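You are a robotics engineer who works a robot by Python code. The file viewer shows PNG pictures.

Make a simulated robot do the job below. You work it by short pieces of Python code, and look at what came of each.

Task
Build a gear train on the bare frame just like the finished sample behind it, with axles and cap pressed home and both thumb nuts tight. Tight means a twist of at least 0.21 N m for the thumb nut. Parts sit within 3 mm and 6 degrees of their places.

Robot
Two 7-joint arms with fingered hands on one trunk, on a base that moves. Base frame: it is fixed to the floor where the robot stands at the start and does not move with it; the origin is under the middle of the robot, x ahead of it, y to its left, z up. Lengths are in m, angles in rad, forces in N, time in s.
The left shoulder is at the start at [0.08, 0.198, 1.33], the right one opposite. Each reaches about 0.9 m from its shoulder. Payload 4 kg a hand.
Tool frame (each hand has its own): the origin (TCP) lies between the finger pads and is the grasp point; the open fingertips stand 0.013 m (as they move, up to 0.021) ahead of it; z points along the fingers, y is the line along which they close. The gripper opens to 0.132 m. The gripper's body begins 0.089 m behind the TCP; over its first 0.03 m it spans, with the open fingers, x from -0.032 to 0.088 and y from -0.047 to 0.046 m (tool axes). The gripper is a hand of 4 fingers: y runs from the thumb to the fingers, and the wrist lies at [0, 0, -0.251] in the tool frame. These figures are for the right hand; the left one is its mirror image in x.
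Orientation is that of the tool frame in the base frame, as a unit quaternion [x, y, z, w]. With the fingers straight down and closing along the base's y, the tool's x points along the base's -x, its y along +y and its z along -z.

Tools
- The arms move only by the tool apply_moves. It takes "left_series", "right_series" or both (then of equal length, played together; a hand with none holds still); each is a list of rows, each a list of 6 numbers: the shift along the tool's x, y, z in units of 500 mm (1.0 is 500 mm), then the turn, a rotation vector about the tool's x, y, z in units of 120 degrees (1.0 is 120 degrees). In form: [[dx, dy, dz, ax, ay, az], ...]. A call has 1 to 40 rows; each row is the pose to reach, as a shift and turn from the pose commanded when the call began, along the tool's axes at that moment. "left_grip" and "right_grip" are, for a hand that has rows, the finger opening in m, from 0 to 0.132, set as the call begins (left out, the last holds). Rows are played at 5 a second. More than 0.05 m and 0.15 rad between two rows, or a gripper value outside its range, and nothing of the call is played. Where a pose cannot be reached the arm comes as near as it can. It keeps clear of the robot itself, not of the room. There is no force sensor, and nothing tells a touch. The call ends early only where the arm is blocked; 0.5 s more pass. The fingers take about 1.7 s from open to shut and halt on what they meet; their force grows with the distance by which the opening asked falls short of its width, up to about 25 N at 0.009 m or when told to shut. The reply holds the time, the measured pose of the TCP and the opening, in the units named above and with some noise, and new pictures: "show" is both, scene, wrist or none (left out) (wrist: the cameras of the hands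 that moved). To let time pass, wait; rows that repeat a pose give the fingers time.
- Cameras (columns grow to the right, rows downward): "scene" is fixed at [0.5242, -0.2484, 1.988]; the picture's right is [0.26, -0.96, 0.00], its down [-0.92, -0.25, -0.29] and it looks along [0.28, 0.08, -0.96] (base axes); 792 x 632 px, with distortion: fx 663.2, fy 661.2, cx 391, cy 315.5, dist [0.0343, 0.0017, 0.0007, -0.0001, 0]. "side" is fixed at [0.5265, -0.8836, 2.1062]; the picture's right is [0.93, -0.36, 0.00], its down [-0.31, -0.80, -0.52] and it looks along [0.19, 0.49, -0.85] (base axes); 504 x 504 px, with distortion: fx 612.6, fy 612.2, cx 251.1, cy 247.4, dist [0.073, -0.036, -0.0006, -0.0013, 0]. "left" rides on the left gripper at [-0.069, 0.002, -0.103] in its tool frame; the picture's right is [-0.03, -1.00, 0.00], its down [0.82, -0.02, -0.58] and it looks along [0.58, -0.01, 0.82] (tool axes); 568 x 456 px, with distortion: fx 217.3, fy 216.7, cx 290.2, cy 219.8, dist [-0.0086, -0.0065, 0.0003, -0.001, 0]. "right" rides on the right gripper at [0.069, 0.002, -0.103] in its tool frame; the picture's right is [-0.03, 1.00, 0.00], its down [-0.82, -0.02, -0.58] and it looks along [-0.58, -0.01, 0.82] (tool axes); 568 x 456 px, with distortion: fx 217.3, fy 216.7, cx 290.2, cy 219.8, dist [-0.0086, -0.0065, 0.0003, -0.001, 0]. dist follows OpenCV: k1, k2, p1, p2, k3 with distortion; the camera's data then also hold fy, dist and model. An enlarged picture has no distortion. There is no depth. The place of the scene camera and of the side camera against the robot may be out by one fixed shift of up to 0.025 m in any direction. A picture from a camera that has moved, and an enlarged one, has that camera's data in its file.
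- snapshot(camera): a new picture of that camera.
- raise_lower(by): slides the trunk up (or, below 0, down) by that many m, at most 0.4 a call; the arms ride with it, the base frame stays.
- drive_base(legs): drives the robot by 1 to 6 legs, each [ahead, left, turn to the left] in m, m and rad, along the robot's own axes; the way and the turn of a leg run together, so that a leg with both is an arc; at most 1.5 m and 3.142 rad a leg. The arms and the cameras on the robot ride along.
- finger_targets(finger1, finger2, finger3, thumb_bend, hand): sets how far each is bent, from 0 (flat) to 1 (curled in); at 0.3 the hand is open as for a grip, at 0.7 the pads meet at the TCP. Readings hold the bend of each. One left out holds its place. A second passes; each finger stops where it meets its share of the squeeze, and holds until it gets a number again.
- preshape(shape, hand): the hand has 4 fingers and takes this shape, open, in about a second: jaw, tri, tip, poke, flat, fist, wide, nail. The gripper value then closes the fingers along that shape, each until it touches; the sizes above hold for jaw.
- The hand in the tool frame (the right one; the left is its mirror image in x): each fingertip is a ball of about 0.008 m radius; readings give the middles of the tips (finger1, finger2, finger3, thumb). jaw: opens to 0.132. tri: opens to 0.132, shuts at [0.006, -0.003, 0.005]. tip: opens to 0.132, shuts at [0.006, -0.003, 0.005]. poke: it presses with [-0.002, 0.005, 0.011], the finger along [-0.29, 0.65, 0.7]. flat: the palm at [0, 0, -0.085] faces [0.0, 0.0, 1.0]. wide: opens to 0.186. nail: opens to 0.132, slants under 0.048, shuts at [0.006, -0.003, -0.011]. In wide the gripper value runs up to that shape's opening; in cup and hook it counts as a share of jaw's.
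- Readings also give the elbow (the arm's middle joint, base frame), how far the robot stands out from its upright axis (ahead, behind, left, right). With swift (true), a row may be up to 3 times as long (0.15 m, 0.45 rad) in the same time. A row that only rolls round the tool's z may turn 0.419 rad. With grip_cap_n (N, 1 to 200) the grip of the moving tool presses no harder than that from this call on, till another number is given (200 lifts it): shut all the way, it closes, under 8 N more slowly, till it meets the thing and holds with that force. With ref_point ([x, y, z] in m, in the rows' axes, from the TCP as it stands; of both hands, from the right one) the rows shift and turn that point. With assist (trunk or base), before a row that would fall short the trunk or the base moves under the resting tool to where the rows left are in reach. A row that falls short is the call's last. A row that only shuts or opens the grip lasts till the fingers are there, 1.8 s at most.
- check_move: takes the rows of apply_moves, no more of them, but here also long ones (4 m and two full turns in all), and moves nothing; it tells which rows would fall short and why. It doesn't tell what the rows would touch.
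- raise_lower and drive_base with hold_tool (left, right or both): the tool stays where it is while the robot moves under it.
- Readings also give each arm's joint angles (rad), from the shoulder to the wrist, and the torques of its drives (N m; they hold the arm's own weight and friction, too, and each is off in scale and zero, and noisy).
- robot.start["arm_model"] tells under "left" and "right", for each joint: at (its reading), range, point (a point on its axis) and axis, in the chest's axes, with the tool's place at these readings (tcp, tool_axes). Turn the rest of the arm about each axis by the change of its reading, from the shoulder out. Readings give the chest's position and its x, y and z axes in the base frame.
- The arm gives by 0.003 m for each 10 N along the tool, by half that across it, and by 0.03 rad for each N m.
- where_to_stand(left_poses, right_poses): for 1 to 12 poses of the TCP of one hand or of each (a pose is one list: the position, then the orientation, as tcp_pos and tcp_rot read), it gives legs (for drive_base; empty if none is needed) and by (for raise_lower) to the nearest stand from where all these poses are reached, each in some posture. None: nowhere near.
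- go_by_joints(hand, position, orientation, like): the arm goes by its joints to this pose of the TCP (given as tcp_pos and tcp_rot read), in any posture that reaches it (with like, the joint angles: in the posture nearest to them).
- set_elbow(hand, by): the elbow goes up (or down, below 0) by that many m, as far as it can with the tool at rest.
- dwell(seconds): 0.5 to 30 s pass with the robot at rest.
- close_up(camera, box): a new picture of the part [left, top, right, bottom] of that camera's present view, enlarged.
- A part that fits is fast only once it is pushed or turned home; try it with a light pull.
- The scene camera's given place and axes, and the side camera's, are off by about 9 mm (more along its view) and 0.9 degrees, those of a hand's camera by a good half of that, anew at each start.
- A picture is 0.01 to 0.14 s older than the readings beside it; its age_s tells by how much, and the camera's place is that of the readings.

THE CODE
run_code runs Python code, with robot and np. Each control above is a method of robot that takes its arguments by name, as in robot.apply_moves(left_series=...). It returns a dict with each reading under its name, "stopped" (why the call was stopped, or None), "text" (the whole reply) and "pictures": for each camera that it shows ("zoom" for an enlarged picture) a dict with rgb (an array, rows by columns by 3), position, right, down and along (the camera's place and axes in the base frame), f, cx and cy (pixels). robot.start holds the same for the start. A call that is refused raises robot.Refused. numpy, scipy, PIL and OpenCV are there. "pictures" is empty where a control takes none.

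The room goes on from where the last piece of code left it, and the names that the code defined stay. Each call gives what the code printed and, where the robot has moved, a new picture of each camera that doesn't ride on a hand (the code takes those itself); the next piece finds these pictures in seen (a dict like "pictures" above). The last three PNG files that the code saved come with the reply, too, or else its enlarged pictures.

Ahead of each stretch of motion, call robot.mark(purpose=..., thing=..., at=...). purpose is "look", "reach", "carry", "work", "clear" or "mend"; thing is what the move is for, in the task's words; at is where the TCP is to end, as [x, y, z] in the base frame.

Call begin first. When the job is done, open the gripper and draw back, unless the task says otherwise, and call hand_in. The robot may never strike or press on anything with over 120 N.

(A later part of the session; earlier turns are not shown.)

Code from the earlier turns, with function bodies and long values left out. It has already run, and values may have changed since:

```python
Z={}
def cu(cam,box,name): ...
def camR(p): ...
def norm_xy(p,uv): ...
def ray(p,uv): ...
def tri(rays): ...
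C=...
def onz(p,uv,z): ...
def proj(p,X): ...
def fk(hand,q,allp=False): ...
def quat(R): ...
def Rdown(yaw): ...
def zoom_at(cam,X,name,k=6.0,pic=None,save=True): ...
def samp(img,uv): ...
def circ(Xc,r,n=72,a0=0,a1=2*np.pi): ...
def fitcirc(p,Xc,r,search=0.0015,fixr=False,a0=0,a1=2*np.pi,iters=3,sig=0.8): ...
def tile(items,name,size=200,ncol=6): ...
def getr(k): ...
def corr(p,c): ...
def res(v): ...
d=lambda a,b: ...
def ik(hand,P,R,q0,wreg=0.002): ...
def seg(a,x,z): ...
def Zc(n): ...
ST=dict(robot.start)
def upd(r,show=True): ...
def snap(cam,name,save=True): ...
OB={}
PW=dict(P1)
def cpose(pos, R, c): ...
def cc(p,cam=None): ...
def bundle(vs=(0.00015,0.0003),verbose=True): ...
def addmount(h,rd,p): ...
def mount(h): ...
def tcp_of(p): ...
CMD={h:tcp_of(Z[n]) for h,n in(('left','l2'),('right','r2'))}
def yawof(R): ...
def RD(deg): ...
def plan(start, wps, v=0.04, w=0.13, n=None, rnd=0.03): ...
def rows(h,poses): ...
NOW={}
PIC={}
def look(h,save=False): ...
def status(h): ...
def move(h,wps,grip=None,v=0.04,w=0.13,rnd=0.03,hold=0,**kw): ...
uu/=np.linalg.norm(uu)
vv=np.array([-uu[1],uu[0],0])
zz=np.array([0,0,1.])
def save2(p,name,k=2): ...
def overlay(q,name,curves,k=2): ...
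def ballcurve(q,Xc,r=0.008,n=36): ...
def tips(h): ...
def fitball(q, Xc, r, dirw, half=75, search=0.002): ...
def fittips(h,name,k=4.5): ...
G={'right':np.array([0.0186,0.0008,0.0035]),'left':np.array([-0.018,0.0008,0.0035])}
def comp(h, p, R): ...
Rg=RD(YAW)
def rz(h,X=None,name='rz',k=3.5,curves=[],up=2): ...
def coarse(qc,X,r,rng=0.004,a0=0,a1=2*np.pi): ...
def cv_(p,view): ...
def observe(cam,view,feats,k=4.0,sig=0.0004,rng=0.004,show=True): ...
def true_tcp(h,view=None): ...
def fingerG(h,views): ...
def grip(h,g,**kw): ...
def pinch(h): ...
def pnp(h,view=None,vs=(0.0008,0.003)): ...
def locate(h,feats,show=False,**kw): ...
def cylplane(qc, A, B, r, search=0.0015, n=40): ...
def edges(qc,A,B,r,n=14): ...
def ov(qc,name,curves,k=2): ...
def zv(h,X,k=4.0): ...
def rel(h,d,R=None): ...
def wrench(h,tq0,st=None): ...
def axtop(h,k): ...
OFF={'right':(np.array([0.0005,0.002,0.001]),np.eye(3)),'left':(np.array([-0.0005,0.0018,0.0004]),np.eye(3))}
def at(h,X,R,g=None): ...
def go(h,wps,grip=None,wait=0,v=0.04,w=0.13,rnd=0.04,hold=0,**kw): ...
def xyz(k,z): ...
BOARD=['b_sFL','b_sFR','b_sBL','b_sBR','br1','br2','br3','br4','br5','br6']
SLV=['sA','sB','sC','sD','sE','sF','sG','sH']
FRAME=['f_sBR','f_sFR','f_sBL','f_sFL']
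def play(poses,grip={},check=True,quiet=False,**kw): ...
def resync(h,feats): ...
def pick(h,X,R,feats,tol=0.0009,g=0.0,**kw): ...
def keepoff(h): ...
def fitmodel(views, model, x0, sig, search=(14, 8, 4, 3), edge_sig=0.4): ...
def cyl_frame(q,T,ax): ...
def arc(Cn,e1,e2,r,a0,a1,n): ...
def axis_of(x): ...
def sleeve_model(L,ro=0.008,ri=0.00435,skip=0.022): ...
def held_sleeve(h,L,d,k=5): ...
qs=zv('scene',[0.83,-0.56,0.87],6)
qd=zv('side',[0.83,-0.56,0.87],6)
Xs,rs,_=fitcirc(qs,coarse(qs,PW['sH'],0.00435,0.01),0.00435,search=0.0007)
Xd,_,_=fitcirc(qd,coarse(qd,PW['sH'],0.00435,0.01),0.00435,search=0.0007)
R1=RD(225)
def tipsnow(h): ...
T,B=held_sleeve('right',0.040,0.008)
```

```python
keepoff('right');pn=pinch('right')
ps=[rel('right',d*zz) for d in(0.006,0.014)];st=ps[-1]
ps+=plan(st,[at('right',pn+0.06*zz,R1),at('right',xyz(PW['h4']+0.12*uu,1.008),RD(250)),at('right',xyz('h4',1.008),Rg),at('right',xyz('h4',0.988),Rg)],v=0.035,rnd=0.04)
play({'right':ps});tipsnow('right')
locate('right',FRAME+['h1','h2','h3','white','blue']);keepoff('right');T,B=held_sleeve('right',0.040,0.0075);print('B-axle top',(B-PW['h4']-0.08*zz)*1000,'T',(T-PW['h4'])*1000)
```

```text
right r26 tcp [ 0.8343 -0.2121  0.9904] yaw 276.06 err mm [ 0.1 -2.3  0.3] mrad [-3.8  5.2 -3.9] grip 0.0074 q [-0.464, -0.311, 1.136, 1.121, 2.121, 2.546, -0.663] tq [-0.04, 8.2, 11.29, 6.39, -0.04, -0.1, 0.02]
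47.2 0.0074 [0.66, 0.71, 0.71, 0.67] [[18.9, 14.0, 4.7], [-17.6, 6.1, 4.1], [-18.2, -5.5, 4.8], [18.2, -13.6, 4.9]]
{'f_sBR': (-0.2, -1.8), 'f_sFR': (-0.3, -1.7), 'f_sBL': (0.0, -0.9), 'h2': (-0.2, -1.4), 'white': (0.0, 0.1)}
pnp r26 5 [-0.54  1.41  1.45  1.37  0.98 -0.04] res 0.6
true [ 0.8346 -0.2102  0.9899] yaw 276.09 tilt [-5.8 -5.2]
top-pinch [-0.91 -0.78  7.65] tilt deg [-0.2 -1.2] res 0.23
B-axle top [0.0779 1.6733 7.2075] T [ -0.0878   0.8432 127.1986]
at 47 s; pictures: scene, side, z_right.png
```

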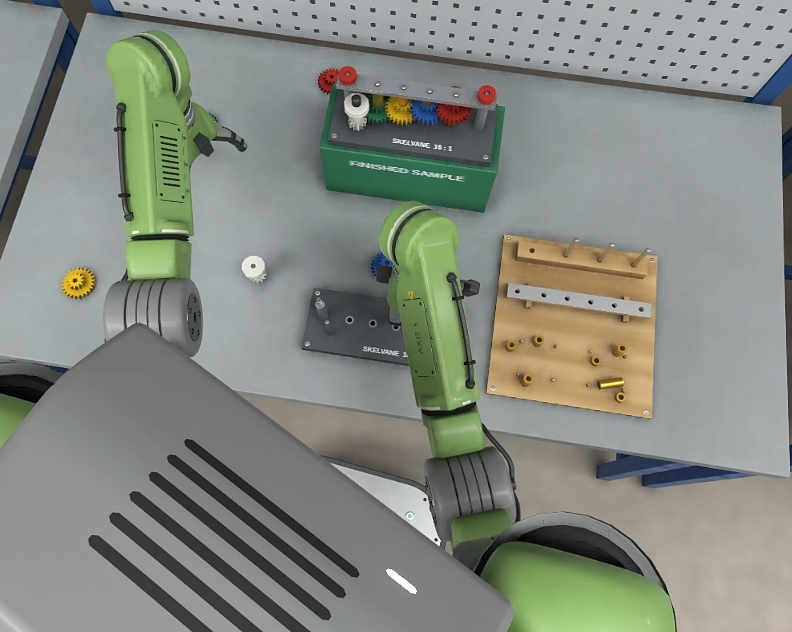

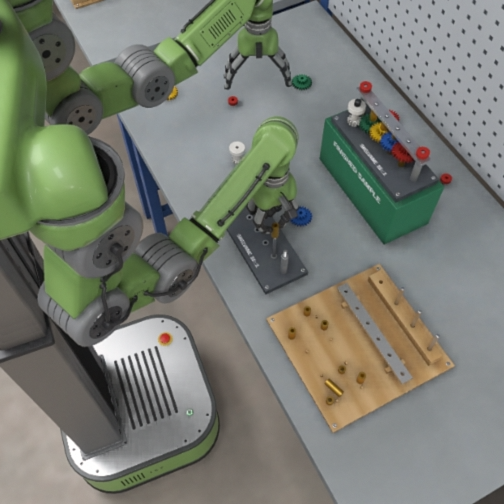

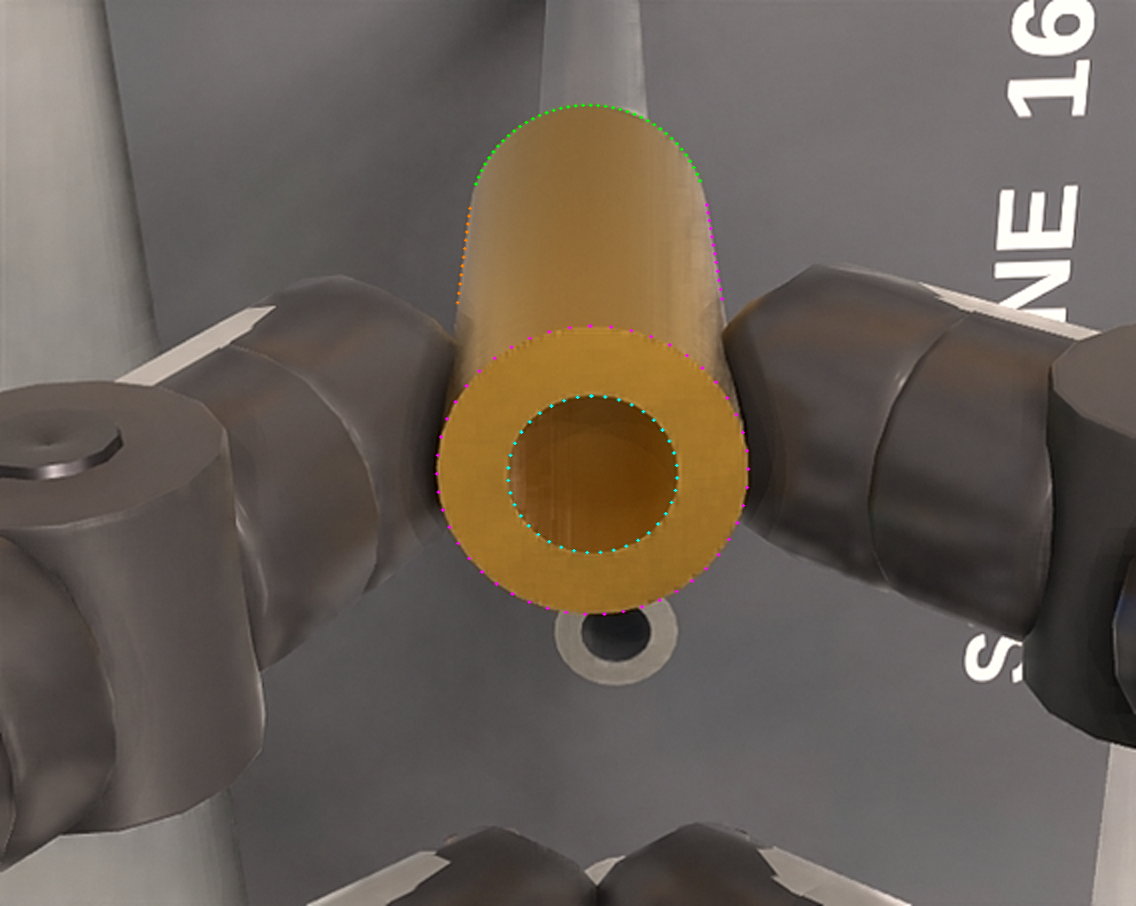

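```python
e=PW['h4']-B;e[2]=0
play({'right':[rel('right',e-0.003*zz),rel('right',e-0.006*zz),rel('right',e-0.010*zz),rel('right',e-0.017*zz)]});tipsnow('right')
locate('right',FRAME+['h1','h2','h3','white','blue']);keepoff('right');T,B=held_sleeve('right',0.040,0.0075);print('B-axle top',(B-PW['h4']-0.08*zz)*1000,'T',(T-PW['h4'])*1000)
```

```text
right r27 tcp [ 0.8352 -0.2134  0.9735] yaw 276.46 err mm [ 1.  -2.   0.4] mrad [-0.1 -2.1  3.2] grip 0.0074 q [-0.459, -0.302, 1.066, 1.155, 2.173, 2.477, -0.621] tq [-0.49, 8.43, 11.52, 7.07, -0.11, -0.09, 0.01]
48.4 0.0074 [0.66, 0.71, 0.71, 0.67] [[18.9, 14.0, 4.7], [-17.6, 6.1, 4.1], [-18.2, -5.5, 4.8], [18.2, -13.6, 4.9]]
{'f_sBR': (-0.1, -0.9), 'f_sFR': (-0.2, -0.8), 'f_sBL': (0.1, 0.0), 'f_sFL': (-0.2, 0.2), 'h2': (-0.0, -0.6), 'white': (0.2, 1.4)}
pnp r27 6 [-0.09  0.94  0.97  2.36 -0.02 -0.76] res 1.1
true [ 0.8352 -0.2123  0.9731] yaw 276.49 tilt [ 2.7 -2.4]
top-pinch [-0.79 -1.01  7.67] tilt deg [ 0.7 -2.6] res 0.23
B-axle top [ 0.3183  0.3098 -9.6153] T [  0.795   -1.4963 110.3411]
at 48 s; pictures: scene, side, z_right.png
```

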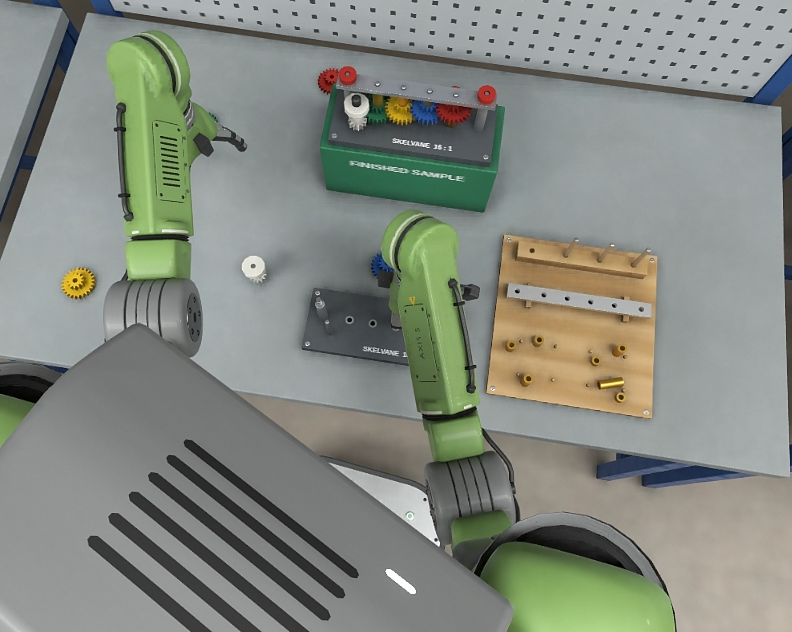

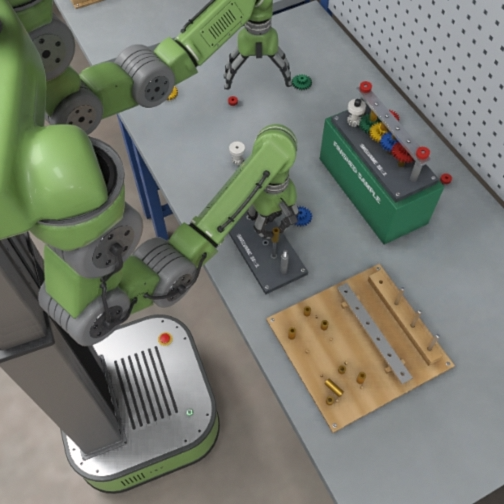

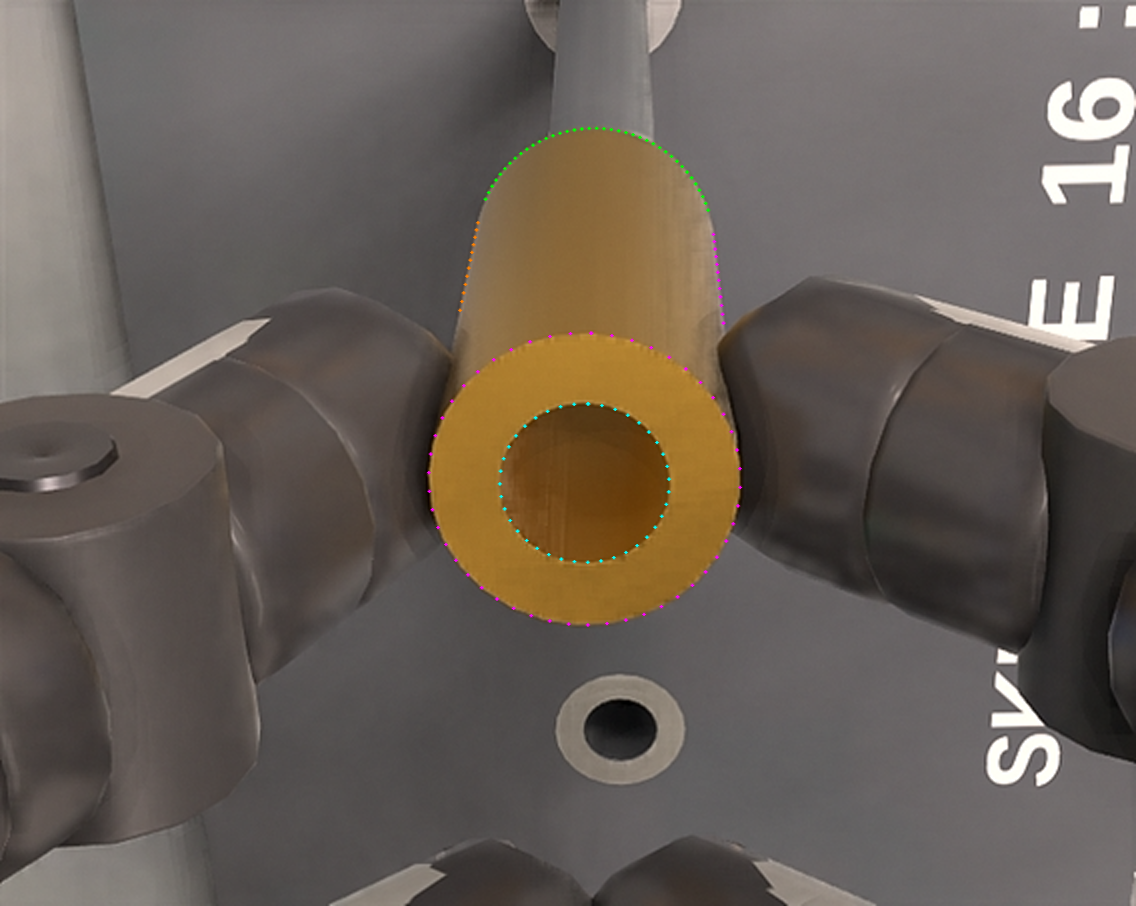

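```python
e=PW['h4']-T;e[2]=0;dz=B[2]-PW['h4'][2]-0.0012
go('right',[rel('right',0.8*e-0.012*zz),rel('right',0.8*e-dz*zz)],v=0.02,rnd=0.01);tipsnow('right')
locate('right',FRAME+['h1','h2','h3']);keepoff('right');print(pinch('right')-PW['h4']);q=rz('right')
for k in ['ax2','ax3','ax4']:PW[k]=PW['ax1']*[1,1,0]+[0.0007,-0.0002,0.9524]+0.06*(int(k[2])-1)*uu;print(k,PW[k],tri([ray(cc(Z[a]),(u,w)) for a,u,w in C[k]])[0])
robot.mark(purpose='reach',thing='axle',at=list(at('right',PW['ax2']-0.016*zz,Rg)[0]))
go('right',[at('right',xyz('h4',0.985),Rg),at('right',xyz(PW['ax2']-0.05*vv,0.99),Rg),at('right',xyz('ax2',0.968),Rg)],grip=0.03,wait=1,grip_cap_n=200)
locate('right',BOARD+SLV);keepoff('right');save2(PIC['right'],'R')
```

```text
right r28 tcp [ 0.835  -0.2139  0.9033] yaw 276.43 err mm [ 1.5 -3.7 -0.6] mrad [-1.4 -1.7  2.7] grip 0.0048 q [-0.459, -0.227, 0.822, 1.18, 2.353, 2.218, -0.44] tq [-0.25, 9.63, 10.88, 7.06, -0.29, -0.47, -0.04]
49.9 0.0048 [0.66, 0.71, 0.71, 0.68] [[18.9, 14.0, 4.7], [-17.6, 6.1, 4.1], [-18.2, -5.5, 4.8], [17.7, -13.1, 6.0]]
{'f_sBR': (-0.4, -2.2), 'f_sFR': (-0.2, -2.1), 'f_sBL': (-0.3, -1.9), 'f_sFL': (-0.4, -2.1), 'h1': (-0.3, -2.3), 'h2': (-0.3, -2.4), 'h3': (-0.4, -2.5)}
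pnp r28 7 [-0.63  2.28  1.09  2.17  0.67  0.49] res 2.1
true [ 0.8354 -0.2116  0.9036] yaw 276.43 tilt [ 1.1 -3.6]
[0.0017 0.0002 0.0332]
ax2 [ 1.0358 -0.4483  0.9524] [ 1.0362 -0.4487  0.9515]
ax3 [ 1.0423 -0.508   0.9524] [ 1.0429 -0.5082  0.9519]
ax4 [ 1.0489 -0.5676  0.9524] [ 1.0493 -0.5675  0.9522]
right r29 tcp [ 1.034  -0.4299  0.9698] yaw 276.39 err mm [ 1.6 -1.7 -0.7] mrad [-0.3 -2.3  1.9] grip 0.0315 q [0.077, 0.48, 0.604, 0.632, 2.416, 2.115, -0.916] tq [-0.8, 16.89, 12.37, 6.56, 0.01, -0.15, 0.06]
{'b_sFL': (0.5, -0.6), 'b_sBL': (0.4, -1.1), 'br2': (0.4, -0.7), 'br3': (0.4, -0.7), 'br4': (0.3, -0.6), 'sA': (0.5, -0.7), 'sB': (0.5, -0.6), 'sC': (0.6, -0.5), 'sF': (0.6, -0.4)}
pnp r29 9 [ 0.19  1.21  0.    1.52 -0.01 -1.39] res 1.6
true [ 1.0337 -0.429   0.9704] yaw 276.45 tilt [ 3.2 -1.7]
at 55 s; pictures: scene, side, rz.png, R.png
```

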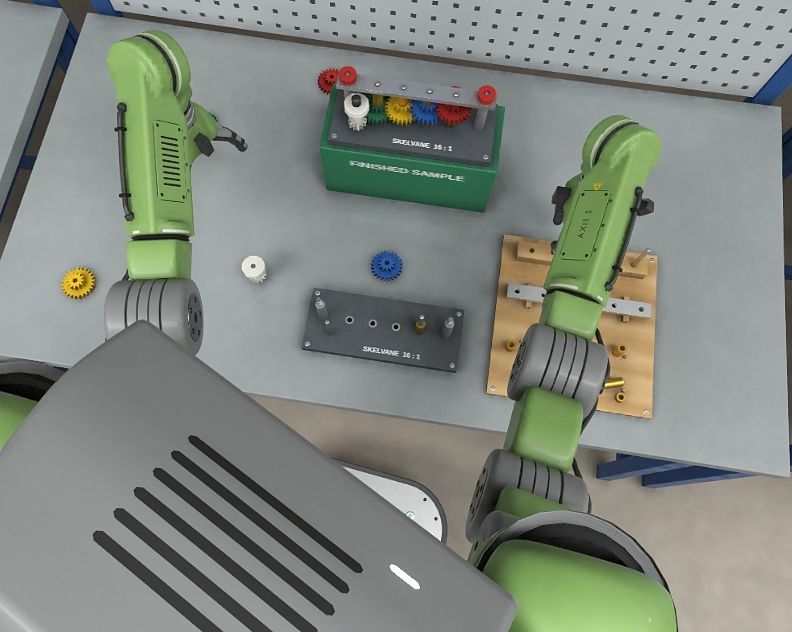

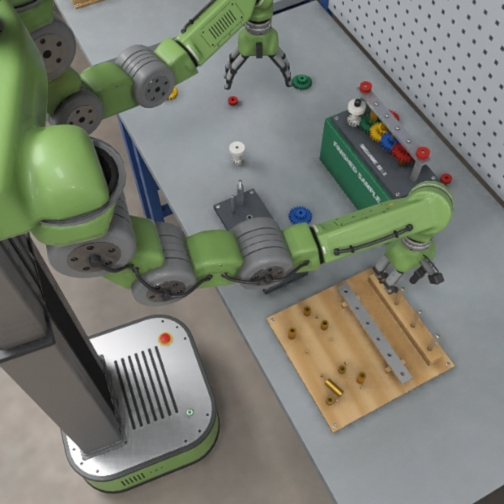

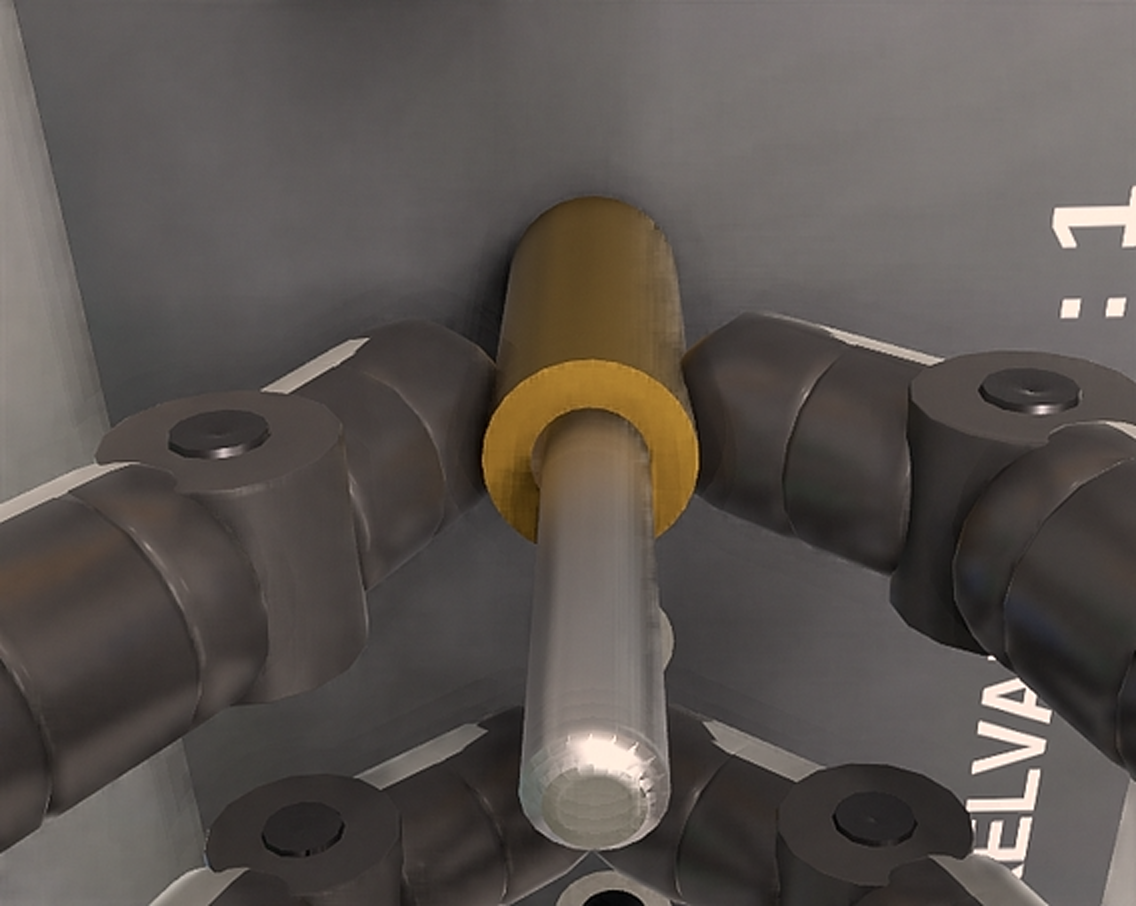

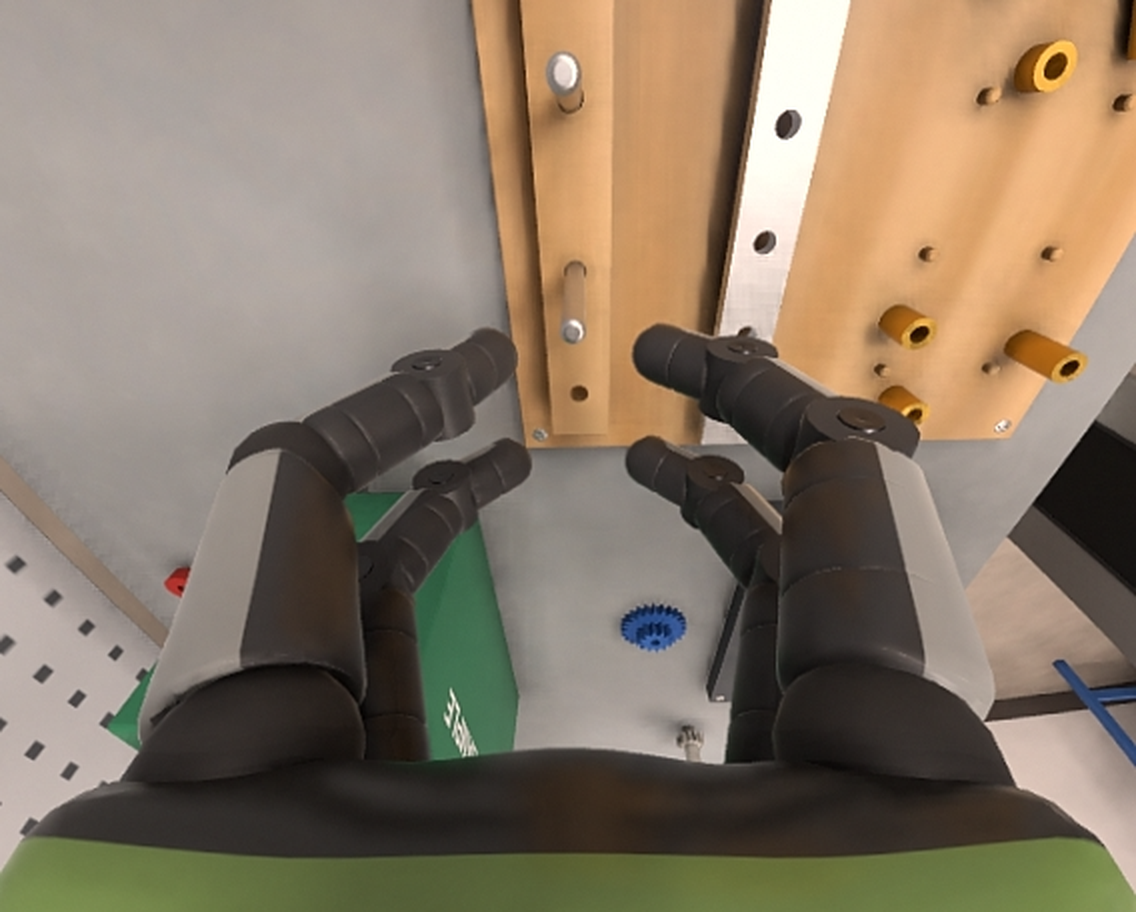

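```python
def refine(h,k,r,rng=0.003,kz=5):
    q=zv(h,PW[k],kz);X,rf,e=fitcirc(q,coarse(q,PW[k],r,rng),r,search=0.0005);print(k,'moved',((X-PW[k])*1000).round(2),'r',round(rf*1000,2),round(e,2));PW[k]=X
refine('right','ax2',0.0022);refine('right','ax3',0.0022)
pick('right',PW['ax2']-0.016*zz,Rg,['b_sFL','b_sBL','br2','br3','br4','sA','sB','sC','sF'],tol=0.0007)
tipsnow('right');q=rz('right')
```

```text
ax2 moved [0.08 0.19 0.  ] r 2.13 0.03
ax3 moved [ 0.27 -0.04  0.  ] r 2.06 0.02
right r30 tcp [ 1.0339 -0.4292  0.9378] yaw 276.41 err mm [ 1.1 -0.7 -0.9] mrad [-0.8 -0.6  2.3] grip 0.0315 q [0.077, 0.513, 0.503, 0.621, 2.48, 1.998, -0.85] tq [-0.51, 16.79, 12.44, 6.31, 0.01, -0.15, 0.03]
{'b_sFL': (-1.0, 0.1), 'b_sBL': (-0.2, -0.6), 'br3': (-0.4, -0.3), 'br4': (-0.4, -0.2), 'sA': (-0.6, 0.0), 'sB': (-0.6, -0.1)}
pnp r30 6 [ 0.05  0.21  0.04 -0.5  -1.74 -1.81] res 1.0
true [ 1.0341 -0.429   0.9379] yaw 276.44 tilt [ 3.  -0.1]
miss in tool mm [ 0.45 -0.12 -0.67]
right r31 tcp [ 1.0336 -0.4304  0.9396] yaw 276.42 err mm [ 0.8 -1.8  1. ] mrad [-0.2 -3.2  2.4] grip 0.0031 q [0.079, 0.504, 0.511, 0.627, 2.478, 2.005, -0.855] tq [-0.31, 16.28, 12.34, 6.83, -0.16, -0.04, -0.06]
[[0.0185, 0.0079, 0.0033], [-0.0183, 0.005, 0.0032], [-0.0174, -0.0053, 0.0035], [0.0181, -0.0081, 0.0038]]
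58.6 0.0031 [0.7, 0.72, 0.72, 0.69] [[18.5, 7.9, 3.3], [-18.3, 5.0, 3.2], [-17.4, -5.3, 3.5], [18.1, -8.1, 3.8]]
at 59 s; pictures: scene, side, rz.png
```

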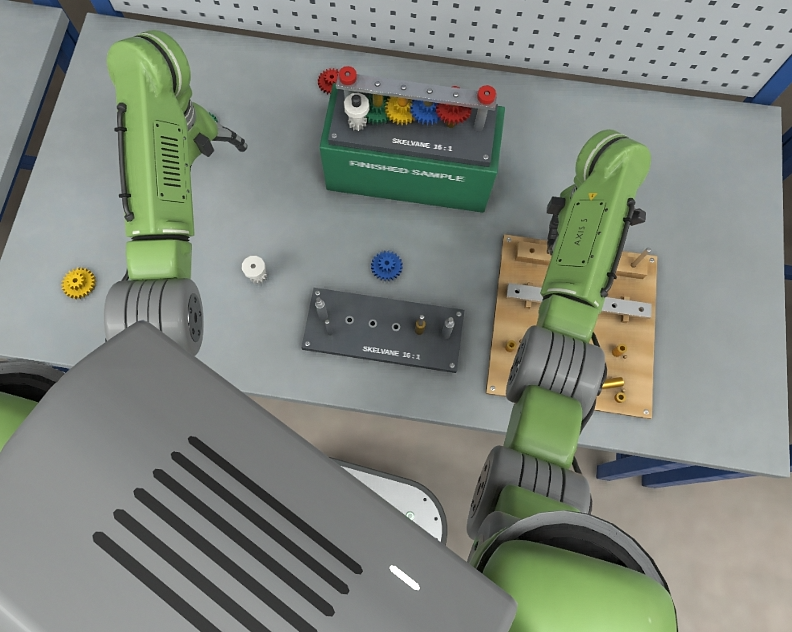

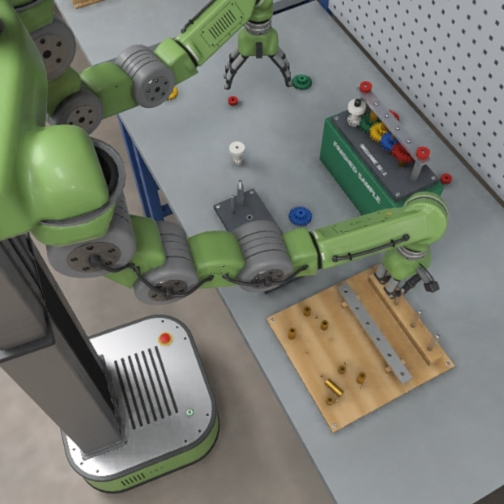

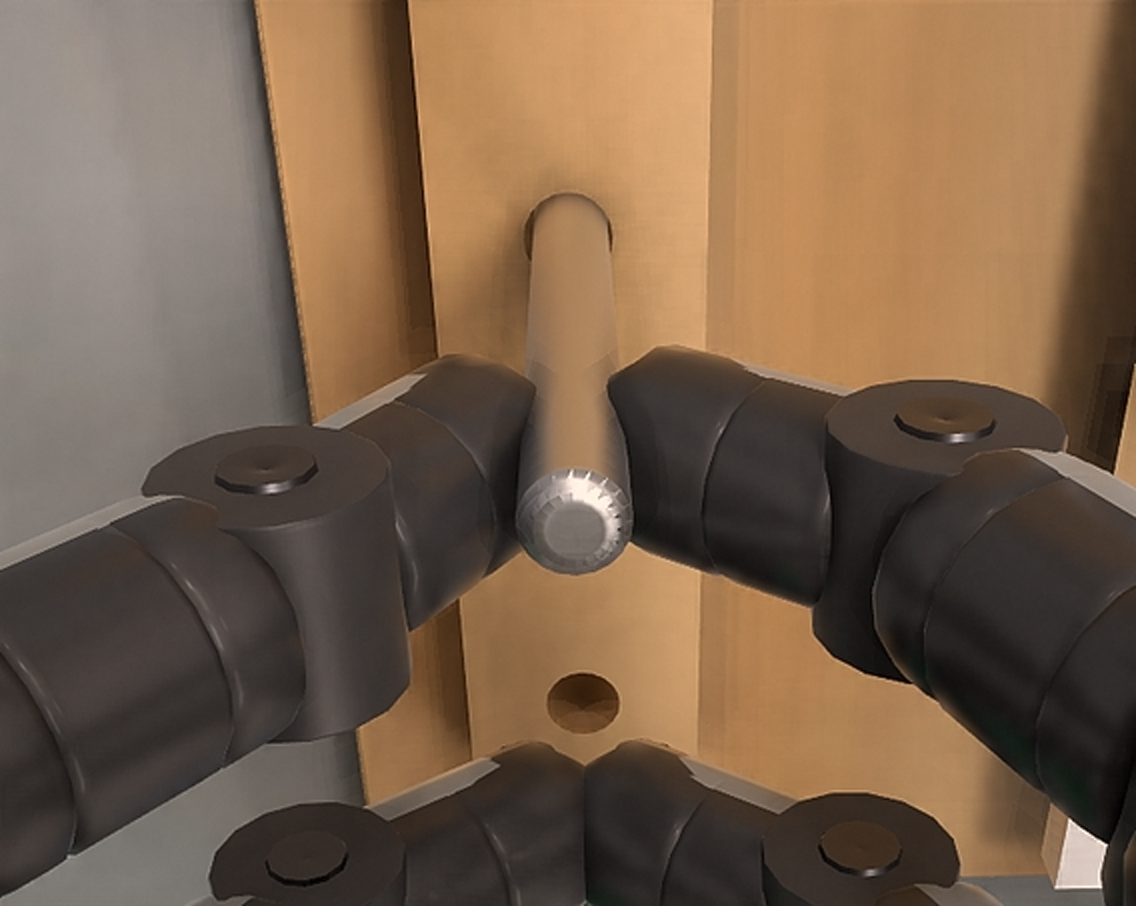

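```python
def axle_model(L=0.093,r=0.004,bottom=True,s0=0.035,s1=0.088):
    def m(x,q):
        T=x[:3];ax=axis_of(x);e1,e2,dist=cyl_frame(q,T,ax);al=np.arccos(r/dist);out=[arc(T,e1,e2,0.00213,0,2*np.pi,30),arc(T-0.0032*ax,e1,e2,0.00385,-1.2,1.2,1+1)[:0]] [:1]
        for sg in(1,-1):out.append(T+r*(np.cos(al)*e1+sg*np.sin(al)*e2)-np.outer(np.linspace(s0,s1,25),ax))
        if bottom:out.append(arc(T-(L-0.0025)*ax,e1,e2,r,-1.1,1.1,20))
        return out
    return m
locate('right',['b_sFL','b_sBL','br2','br3','br4','sA','sB','sC','sF']);pp=pinch('right')
q=zv('right',pp,5);X,rf,e=fitcirc(q,coarse(q,PW['ax2'],0.0022,0.004),0.0022,search=0.0005);print('top moved',(X-PW['ax2'])*1000,'in tool',NOW['right'][1].T@(X-pp)*1000)
ov(q,'z_right',[circ(X,rf,20)])
```

```text
{'b_sFL': (-1.6, -0.2), 'br2': (-0.4, -0.6), 'br3': (-0.4, -1.0), 'br4': (-0.4, -1.2), 'sA': (-1.2, -0.2), 'sB': (-1.1, -0.6)}
pnp r31 6 [ 0.16  0.28  1.59 -0.57 -0.15 -1.15] res 1.0
true [ 1.0334 -0.4292  0.9386] yaw 276.47 tilt [3.9 0.5]
top moved [-1.3975 -1.5348  0.    ] in tool [  1.7257   0.7249 -16.0537]
at 59 s; pictures: z_right.png
```

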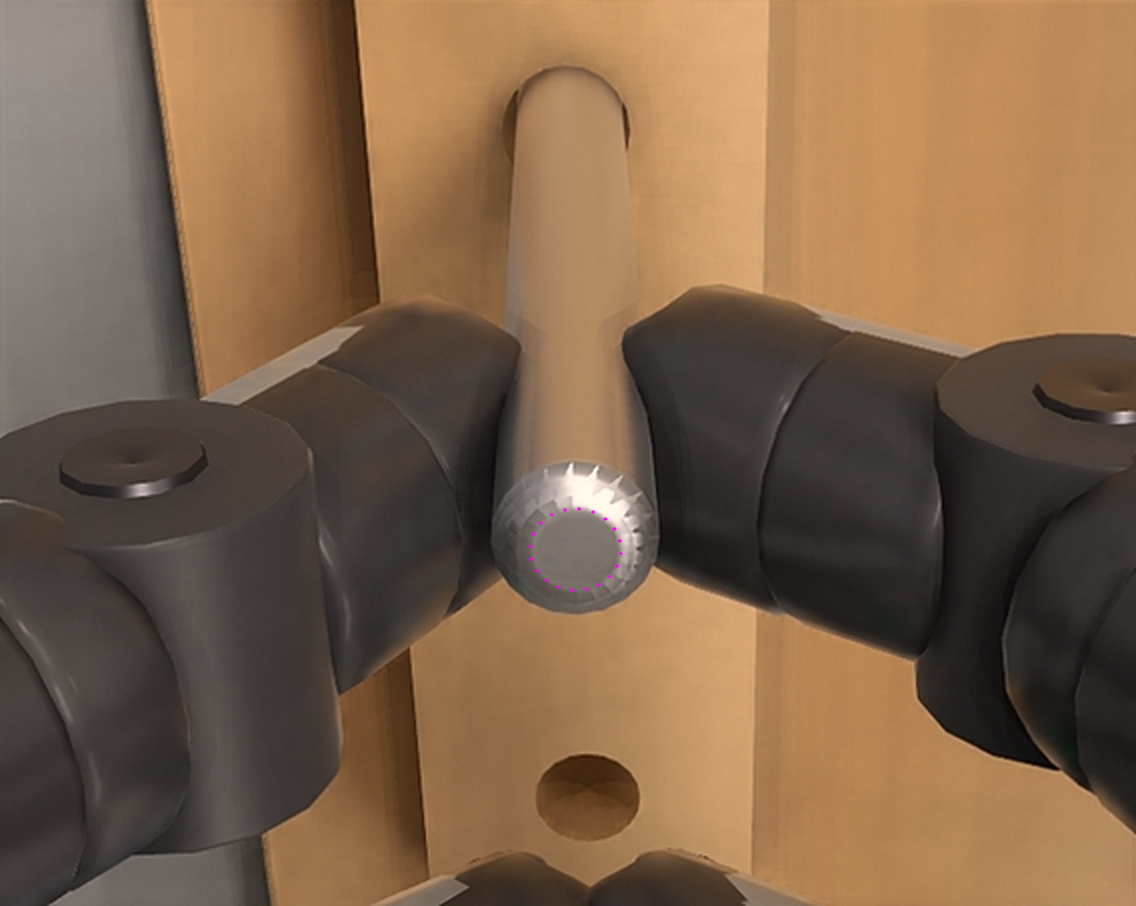

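```python
G['right']=np.array([0.0183,0.0005,0.0022])
robot.mark(purpose='mend',thing='axle',at=list(NOW['right'][0]))
play({'right':[CMD['right'],rel('right',0.0008*uu)]},{'right':0.018},grip_cap_n=7);tipsnow('right')
locate('right',['b_sFL','b_sBL','br2','br3','br4','sA','sB','sC','sF']);refine('right','ax2',0.0022);print('in tool',NOW['right'][1].T@(PW['ax2']-pinch('right'))*1000)
```

```text
right r32 tcp [ 1.0326 -0.4304  0.9387] yaw 276.39 err mm [-0.3 -1.  -0. ] mrad [-1.5 -2.8  2. ] grip 0.019 q [0.08, 0.503, 0.511, 0.627, 2.477, 2.005, -0.857] tq [-0.32, 15.89, 12.71, 7.11, -0.04, -0.01, -0.07]
60.2 0.019 [0.65, 0.65, 0.65, 0.64] [[17.9, 17.5, 4.3], [-17.5, 15.4, 5.2], [-17.7, -17.0, 5.4], [19.3, -17.5, 5.3]]
{'b_sFL': (-0.4, 0.2), 'br2': (-0.4, 0.2), 'br3': (-0.5, 0.1), 'br4': (-0.6, 0.1), 'sA': (-0.4, 0.3), 'sB': (-0.5, 0.2)}
pnp r32 6 [-0.45 -0.21 -0.06 -0.83  0.28 -0.95] res 0.8
true [ 1.0331 -0.4305  0.9387] yaw 276.44 tilt [ 3.  -0.6]
ax2 moved [ 0.25 -0.38  0.  ] r 2.15 0.03
in tool [  0.0013  -1.5149 -15.928 ]
at 61 s; pictures: scene, side, 411_zoom.png, 412_zoom.png, 413_zoom.png
```

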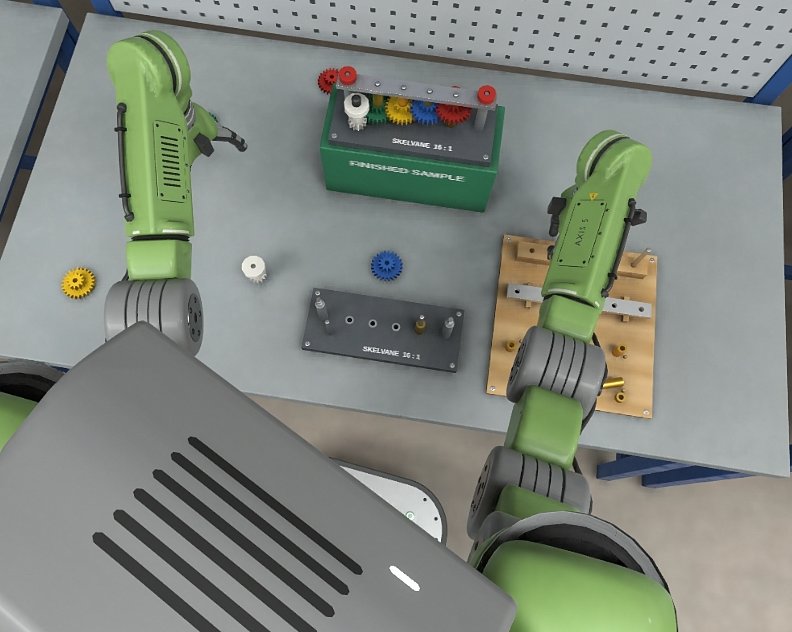

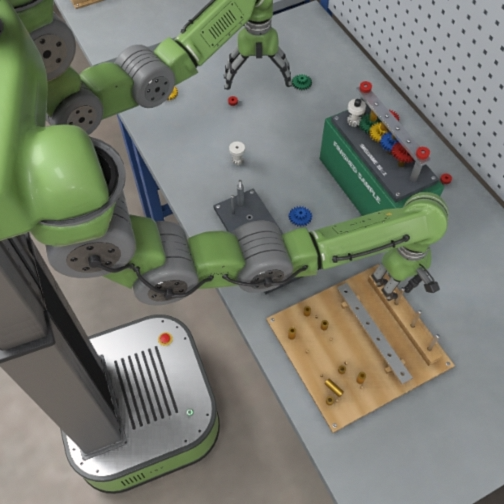

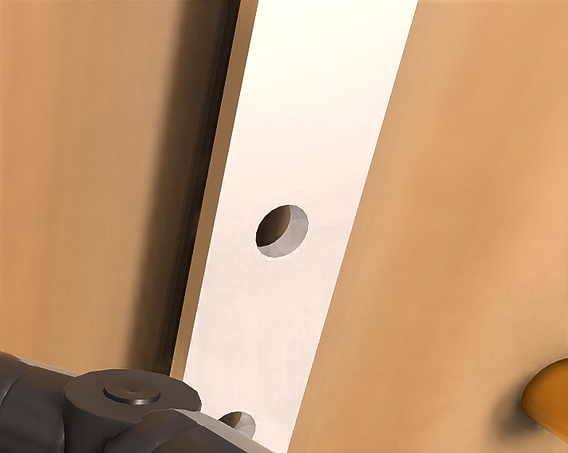

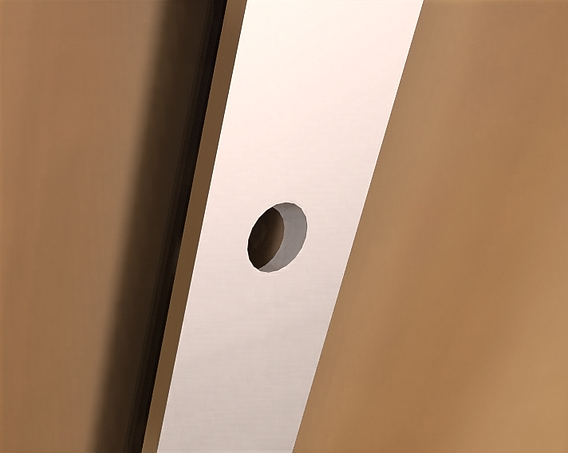

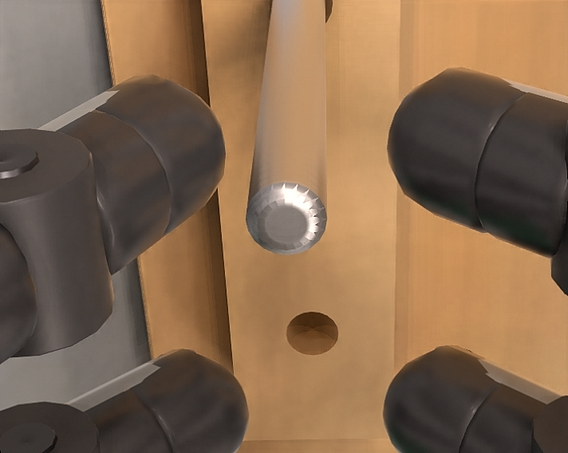

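```python
RACKF=['b_sFL','b_sBL','br2','br3','br4','br5','sA','sB','sC','sF','sG']
def axle_in_hand(h,d=0.016,show=True):
    pp=pinch(h);q=zv(h,pp,5);X=pp+d*zz;X,rf,e=fitcirc(q,coarse(q,X,0.00215,0.004),0.00215,search=0.0005);print('top in tool',(NOW[h][1].T@(X-pp)*1000).round(2),'r',round(rf*1000,3))
    if show:ov(q,'z_'+h,[circ(X,rf,20)])
    return X
robot.mark(purpose='reach',thing='axle',at=list(NOW['right'][0]))
grip('right',0.0,grip_cap_n=7);tipsnow('right');locate('right',RACKF);axle_in_hand('right')
robot.mark(purpose='carry',thing='axle',at=list(at('right',xyz('h3',0.962),Rg)[0]))
play({'right':[rel('right',0.003*zz),rel('right',0.008*zz)]});tipsnow('right');locate('right',RACKF);axle_in_hand('right')
```

```text
right r33 tcp [ 1.0326 -0.4304  0.9385] yaw 276.39 err mm [-0.3 -1.  -0.2] mrad [-1.4 -2.6  2. ] grip 0.0042 q [0.08, 0.504, 0.511, 0.627, 2.477, 2.005, -0.857] tq [-0.57, 16.22, 12.27, 6.89, 0.0, -0.07, 0.0]
61.9 0.0042 [0.69, 0.7, 0.71, 0.67] [[17.9, 9.2, 4.7], [-18.0, 8.0, 5.0], [-17.5, -5.3, 5.2], [18.8, -11.5, 4.7]]
{'b_sFL': (-0.4, 0.2), 'br2': (-0.5, 0.0), 'br3': (-0.5, 0.0), 'br4': (-0.6, 0.1), 'sA': (-0.4, 0.2), 'sB': (-0.5, 0.2)}
pnp r33 6 [-0.54  0.02 -0.2  -0.35  0.16 -1.37] res 0.7
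true [ 1.0332 -0.4304  0.9387] yaw 276.46 tilt [ 3.2 -1. ]
top in tool [ -0.15  -0.82 -16.  ] r 2.147
right r34 tcp [ 1.0326 -0.4298  0.9456] yaw 276.49 err mm [-0.4 -0.4 -1. ] mrad [ 0.7 -3.6  3.6] grip 0.003 q [0.079, 0.492, 0.536, 0.634, 2.463, 2.033, -0.871] tq [-0.47, 16.84, 12.0, 6.81, -0.14, -0.03, 0.02]
62.7 0.003 [0.7, 0.71, 0.71, 0.68] [[18.0, 8.9, 4.8], [-18.2, 7.4, 5.0], [-17.5, -5.3, 5.2], [19.2, -11.8, 5.0]]
{'b_sFL': (-0.2, -0.2), 'br2': (0.0, -0.1), 'br3': (0.1, -0.1), 'br4': (0.2, -0.1), 'sA': (-0.1, -0.1), 'sB': (-0.0, -0.1), 'sC': (-0.1, -0.2), 'sF': (0.3, -0.1)}
pnp r34 8 [ 0.09  0.37  0.11  1.95 -0.43  0.69] res 0.7
true [ 1.0325 -0.4297  0.9456] yaw 276.44 tilt [ 3.7 -1.3]
top in tool [ -0.52  -0.86 -16.  ] r 2.149
at 63 s; pictures: scene, side, z_right.png
```

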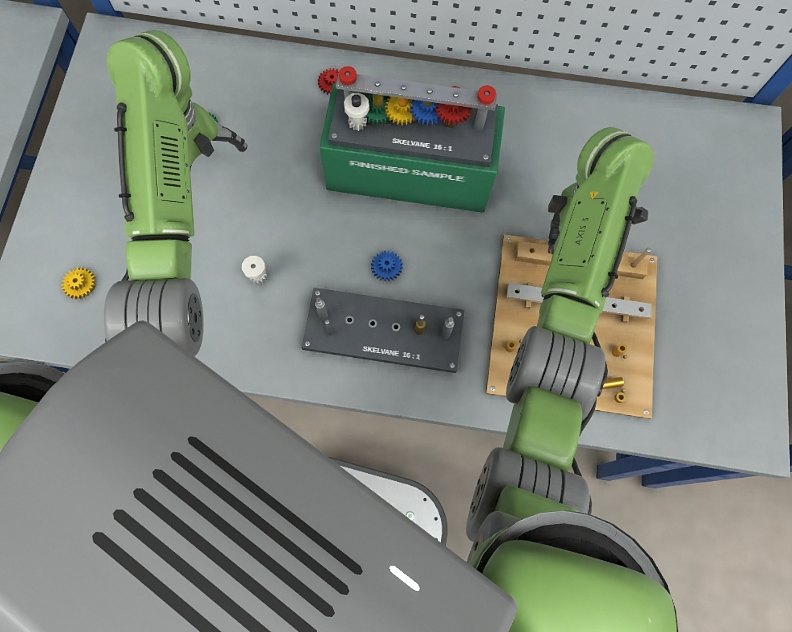

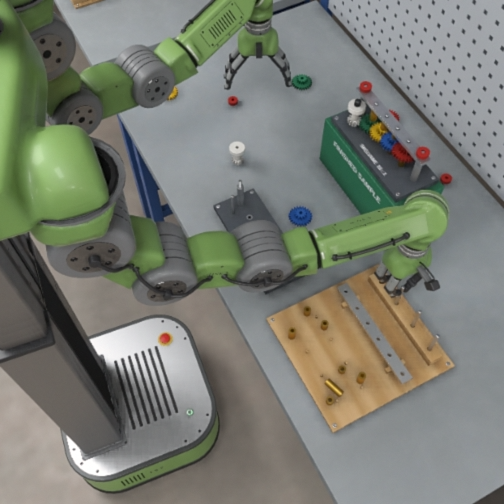

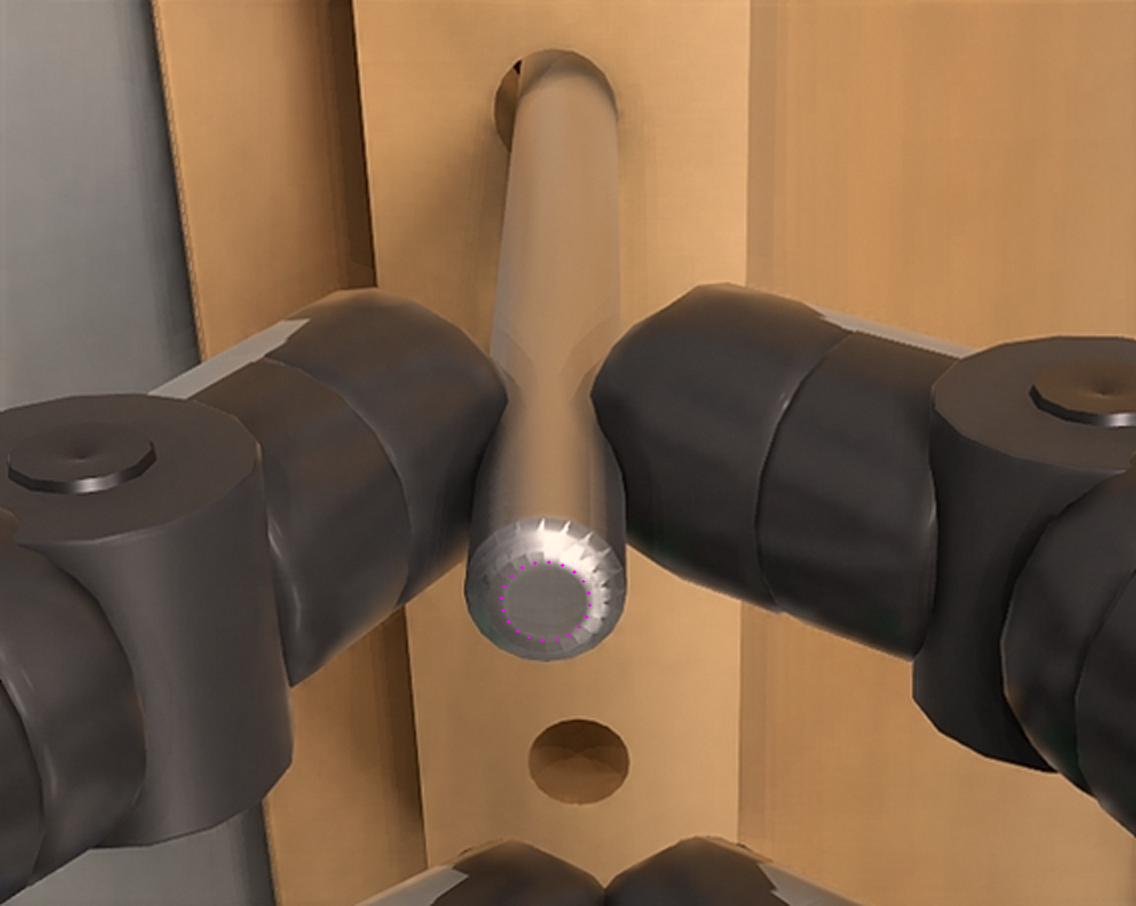

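```python
play({'right':[rel('right',0.003*zz),rel('right',0.006*zz)]});tipsnow('right');locate('right',RACKF);axle_in_hand('right')
```

```text
right r35 tcp [ 1.033  -0.4302  0.9524] yaw 276.58 err mm [ 0.1 -0.8 -0.3] mrad [-0.6 -2.7  5.2] grip 0.003 q [0.079, 0.492, 0.552, 0.632, 2.45, 2.054, -0.883] tq [-0.37, 16.42, 12.28, 6.65, -0.11, -0.05, -0.03]
63.4 0.003 [0.7, 0.71, 0.71, 0.68] [[18.0, 8.9, 4.8], [-18.2, 7.4, 5.0], [-17.5, -5.3, 5.2], [19.2, -11.8, 5.0]]
{'b_sFL': (-0.5, -1.0), 'b_sBL': (4.9, -1.7), 'br2': (-0.4, -0.6), 'br3': (-0.3, -0.6), 'br4': (-0.2, -0.5), 'sA': (-0.4, -0.7), 'sB': (-0.4, -0.7), 'sC': (-0.4, -0.8), 'sF': (-0.1, -0.6)}
pnp r35 9 [-0.06  0.72 -0.13  0.63 -2.33  0.11] res 55.2
true [ 1.0334 -0.4297  0.9529] yaw 276.49 tilt [ 4.6 -1.1]
top in tool [  3.39   0.91 -16.  ] r 2.186
at 63 s; pictures: scene, side, z_right.png
```

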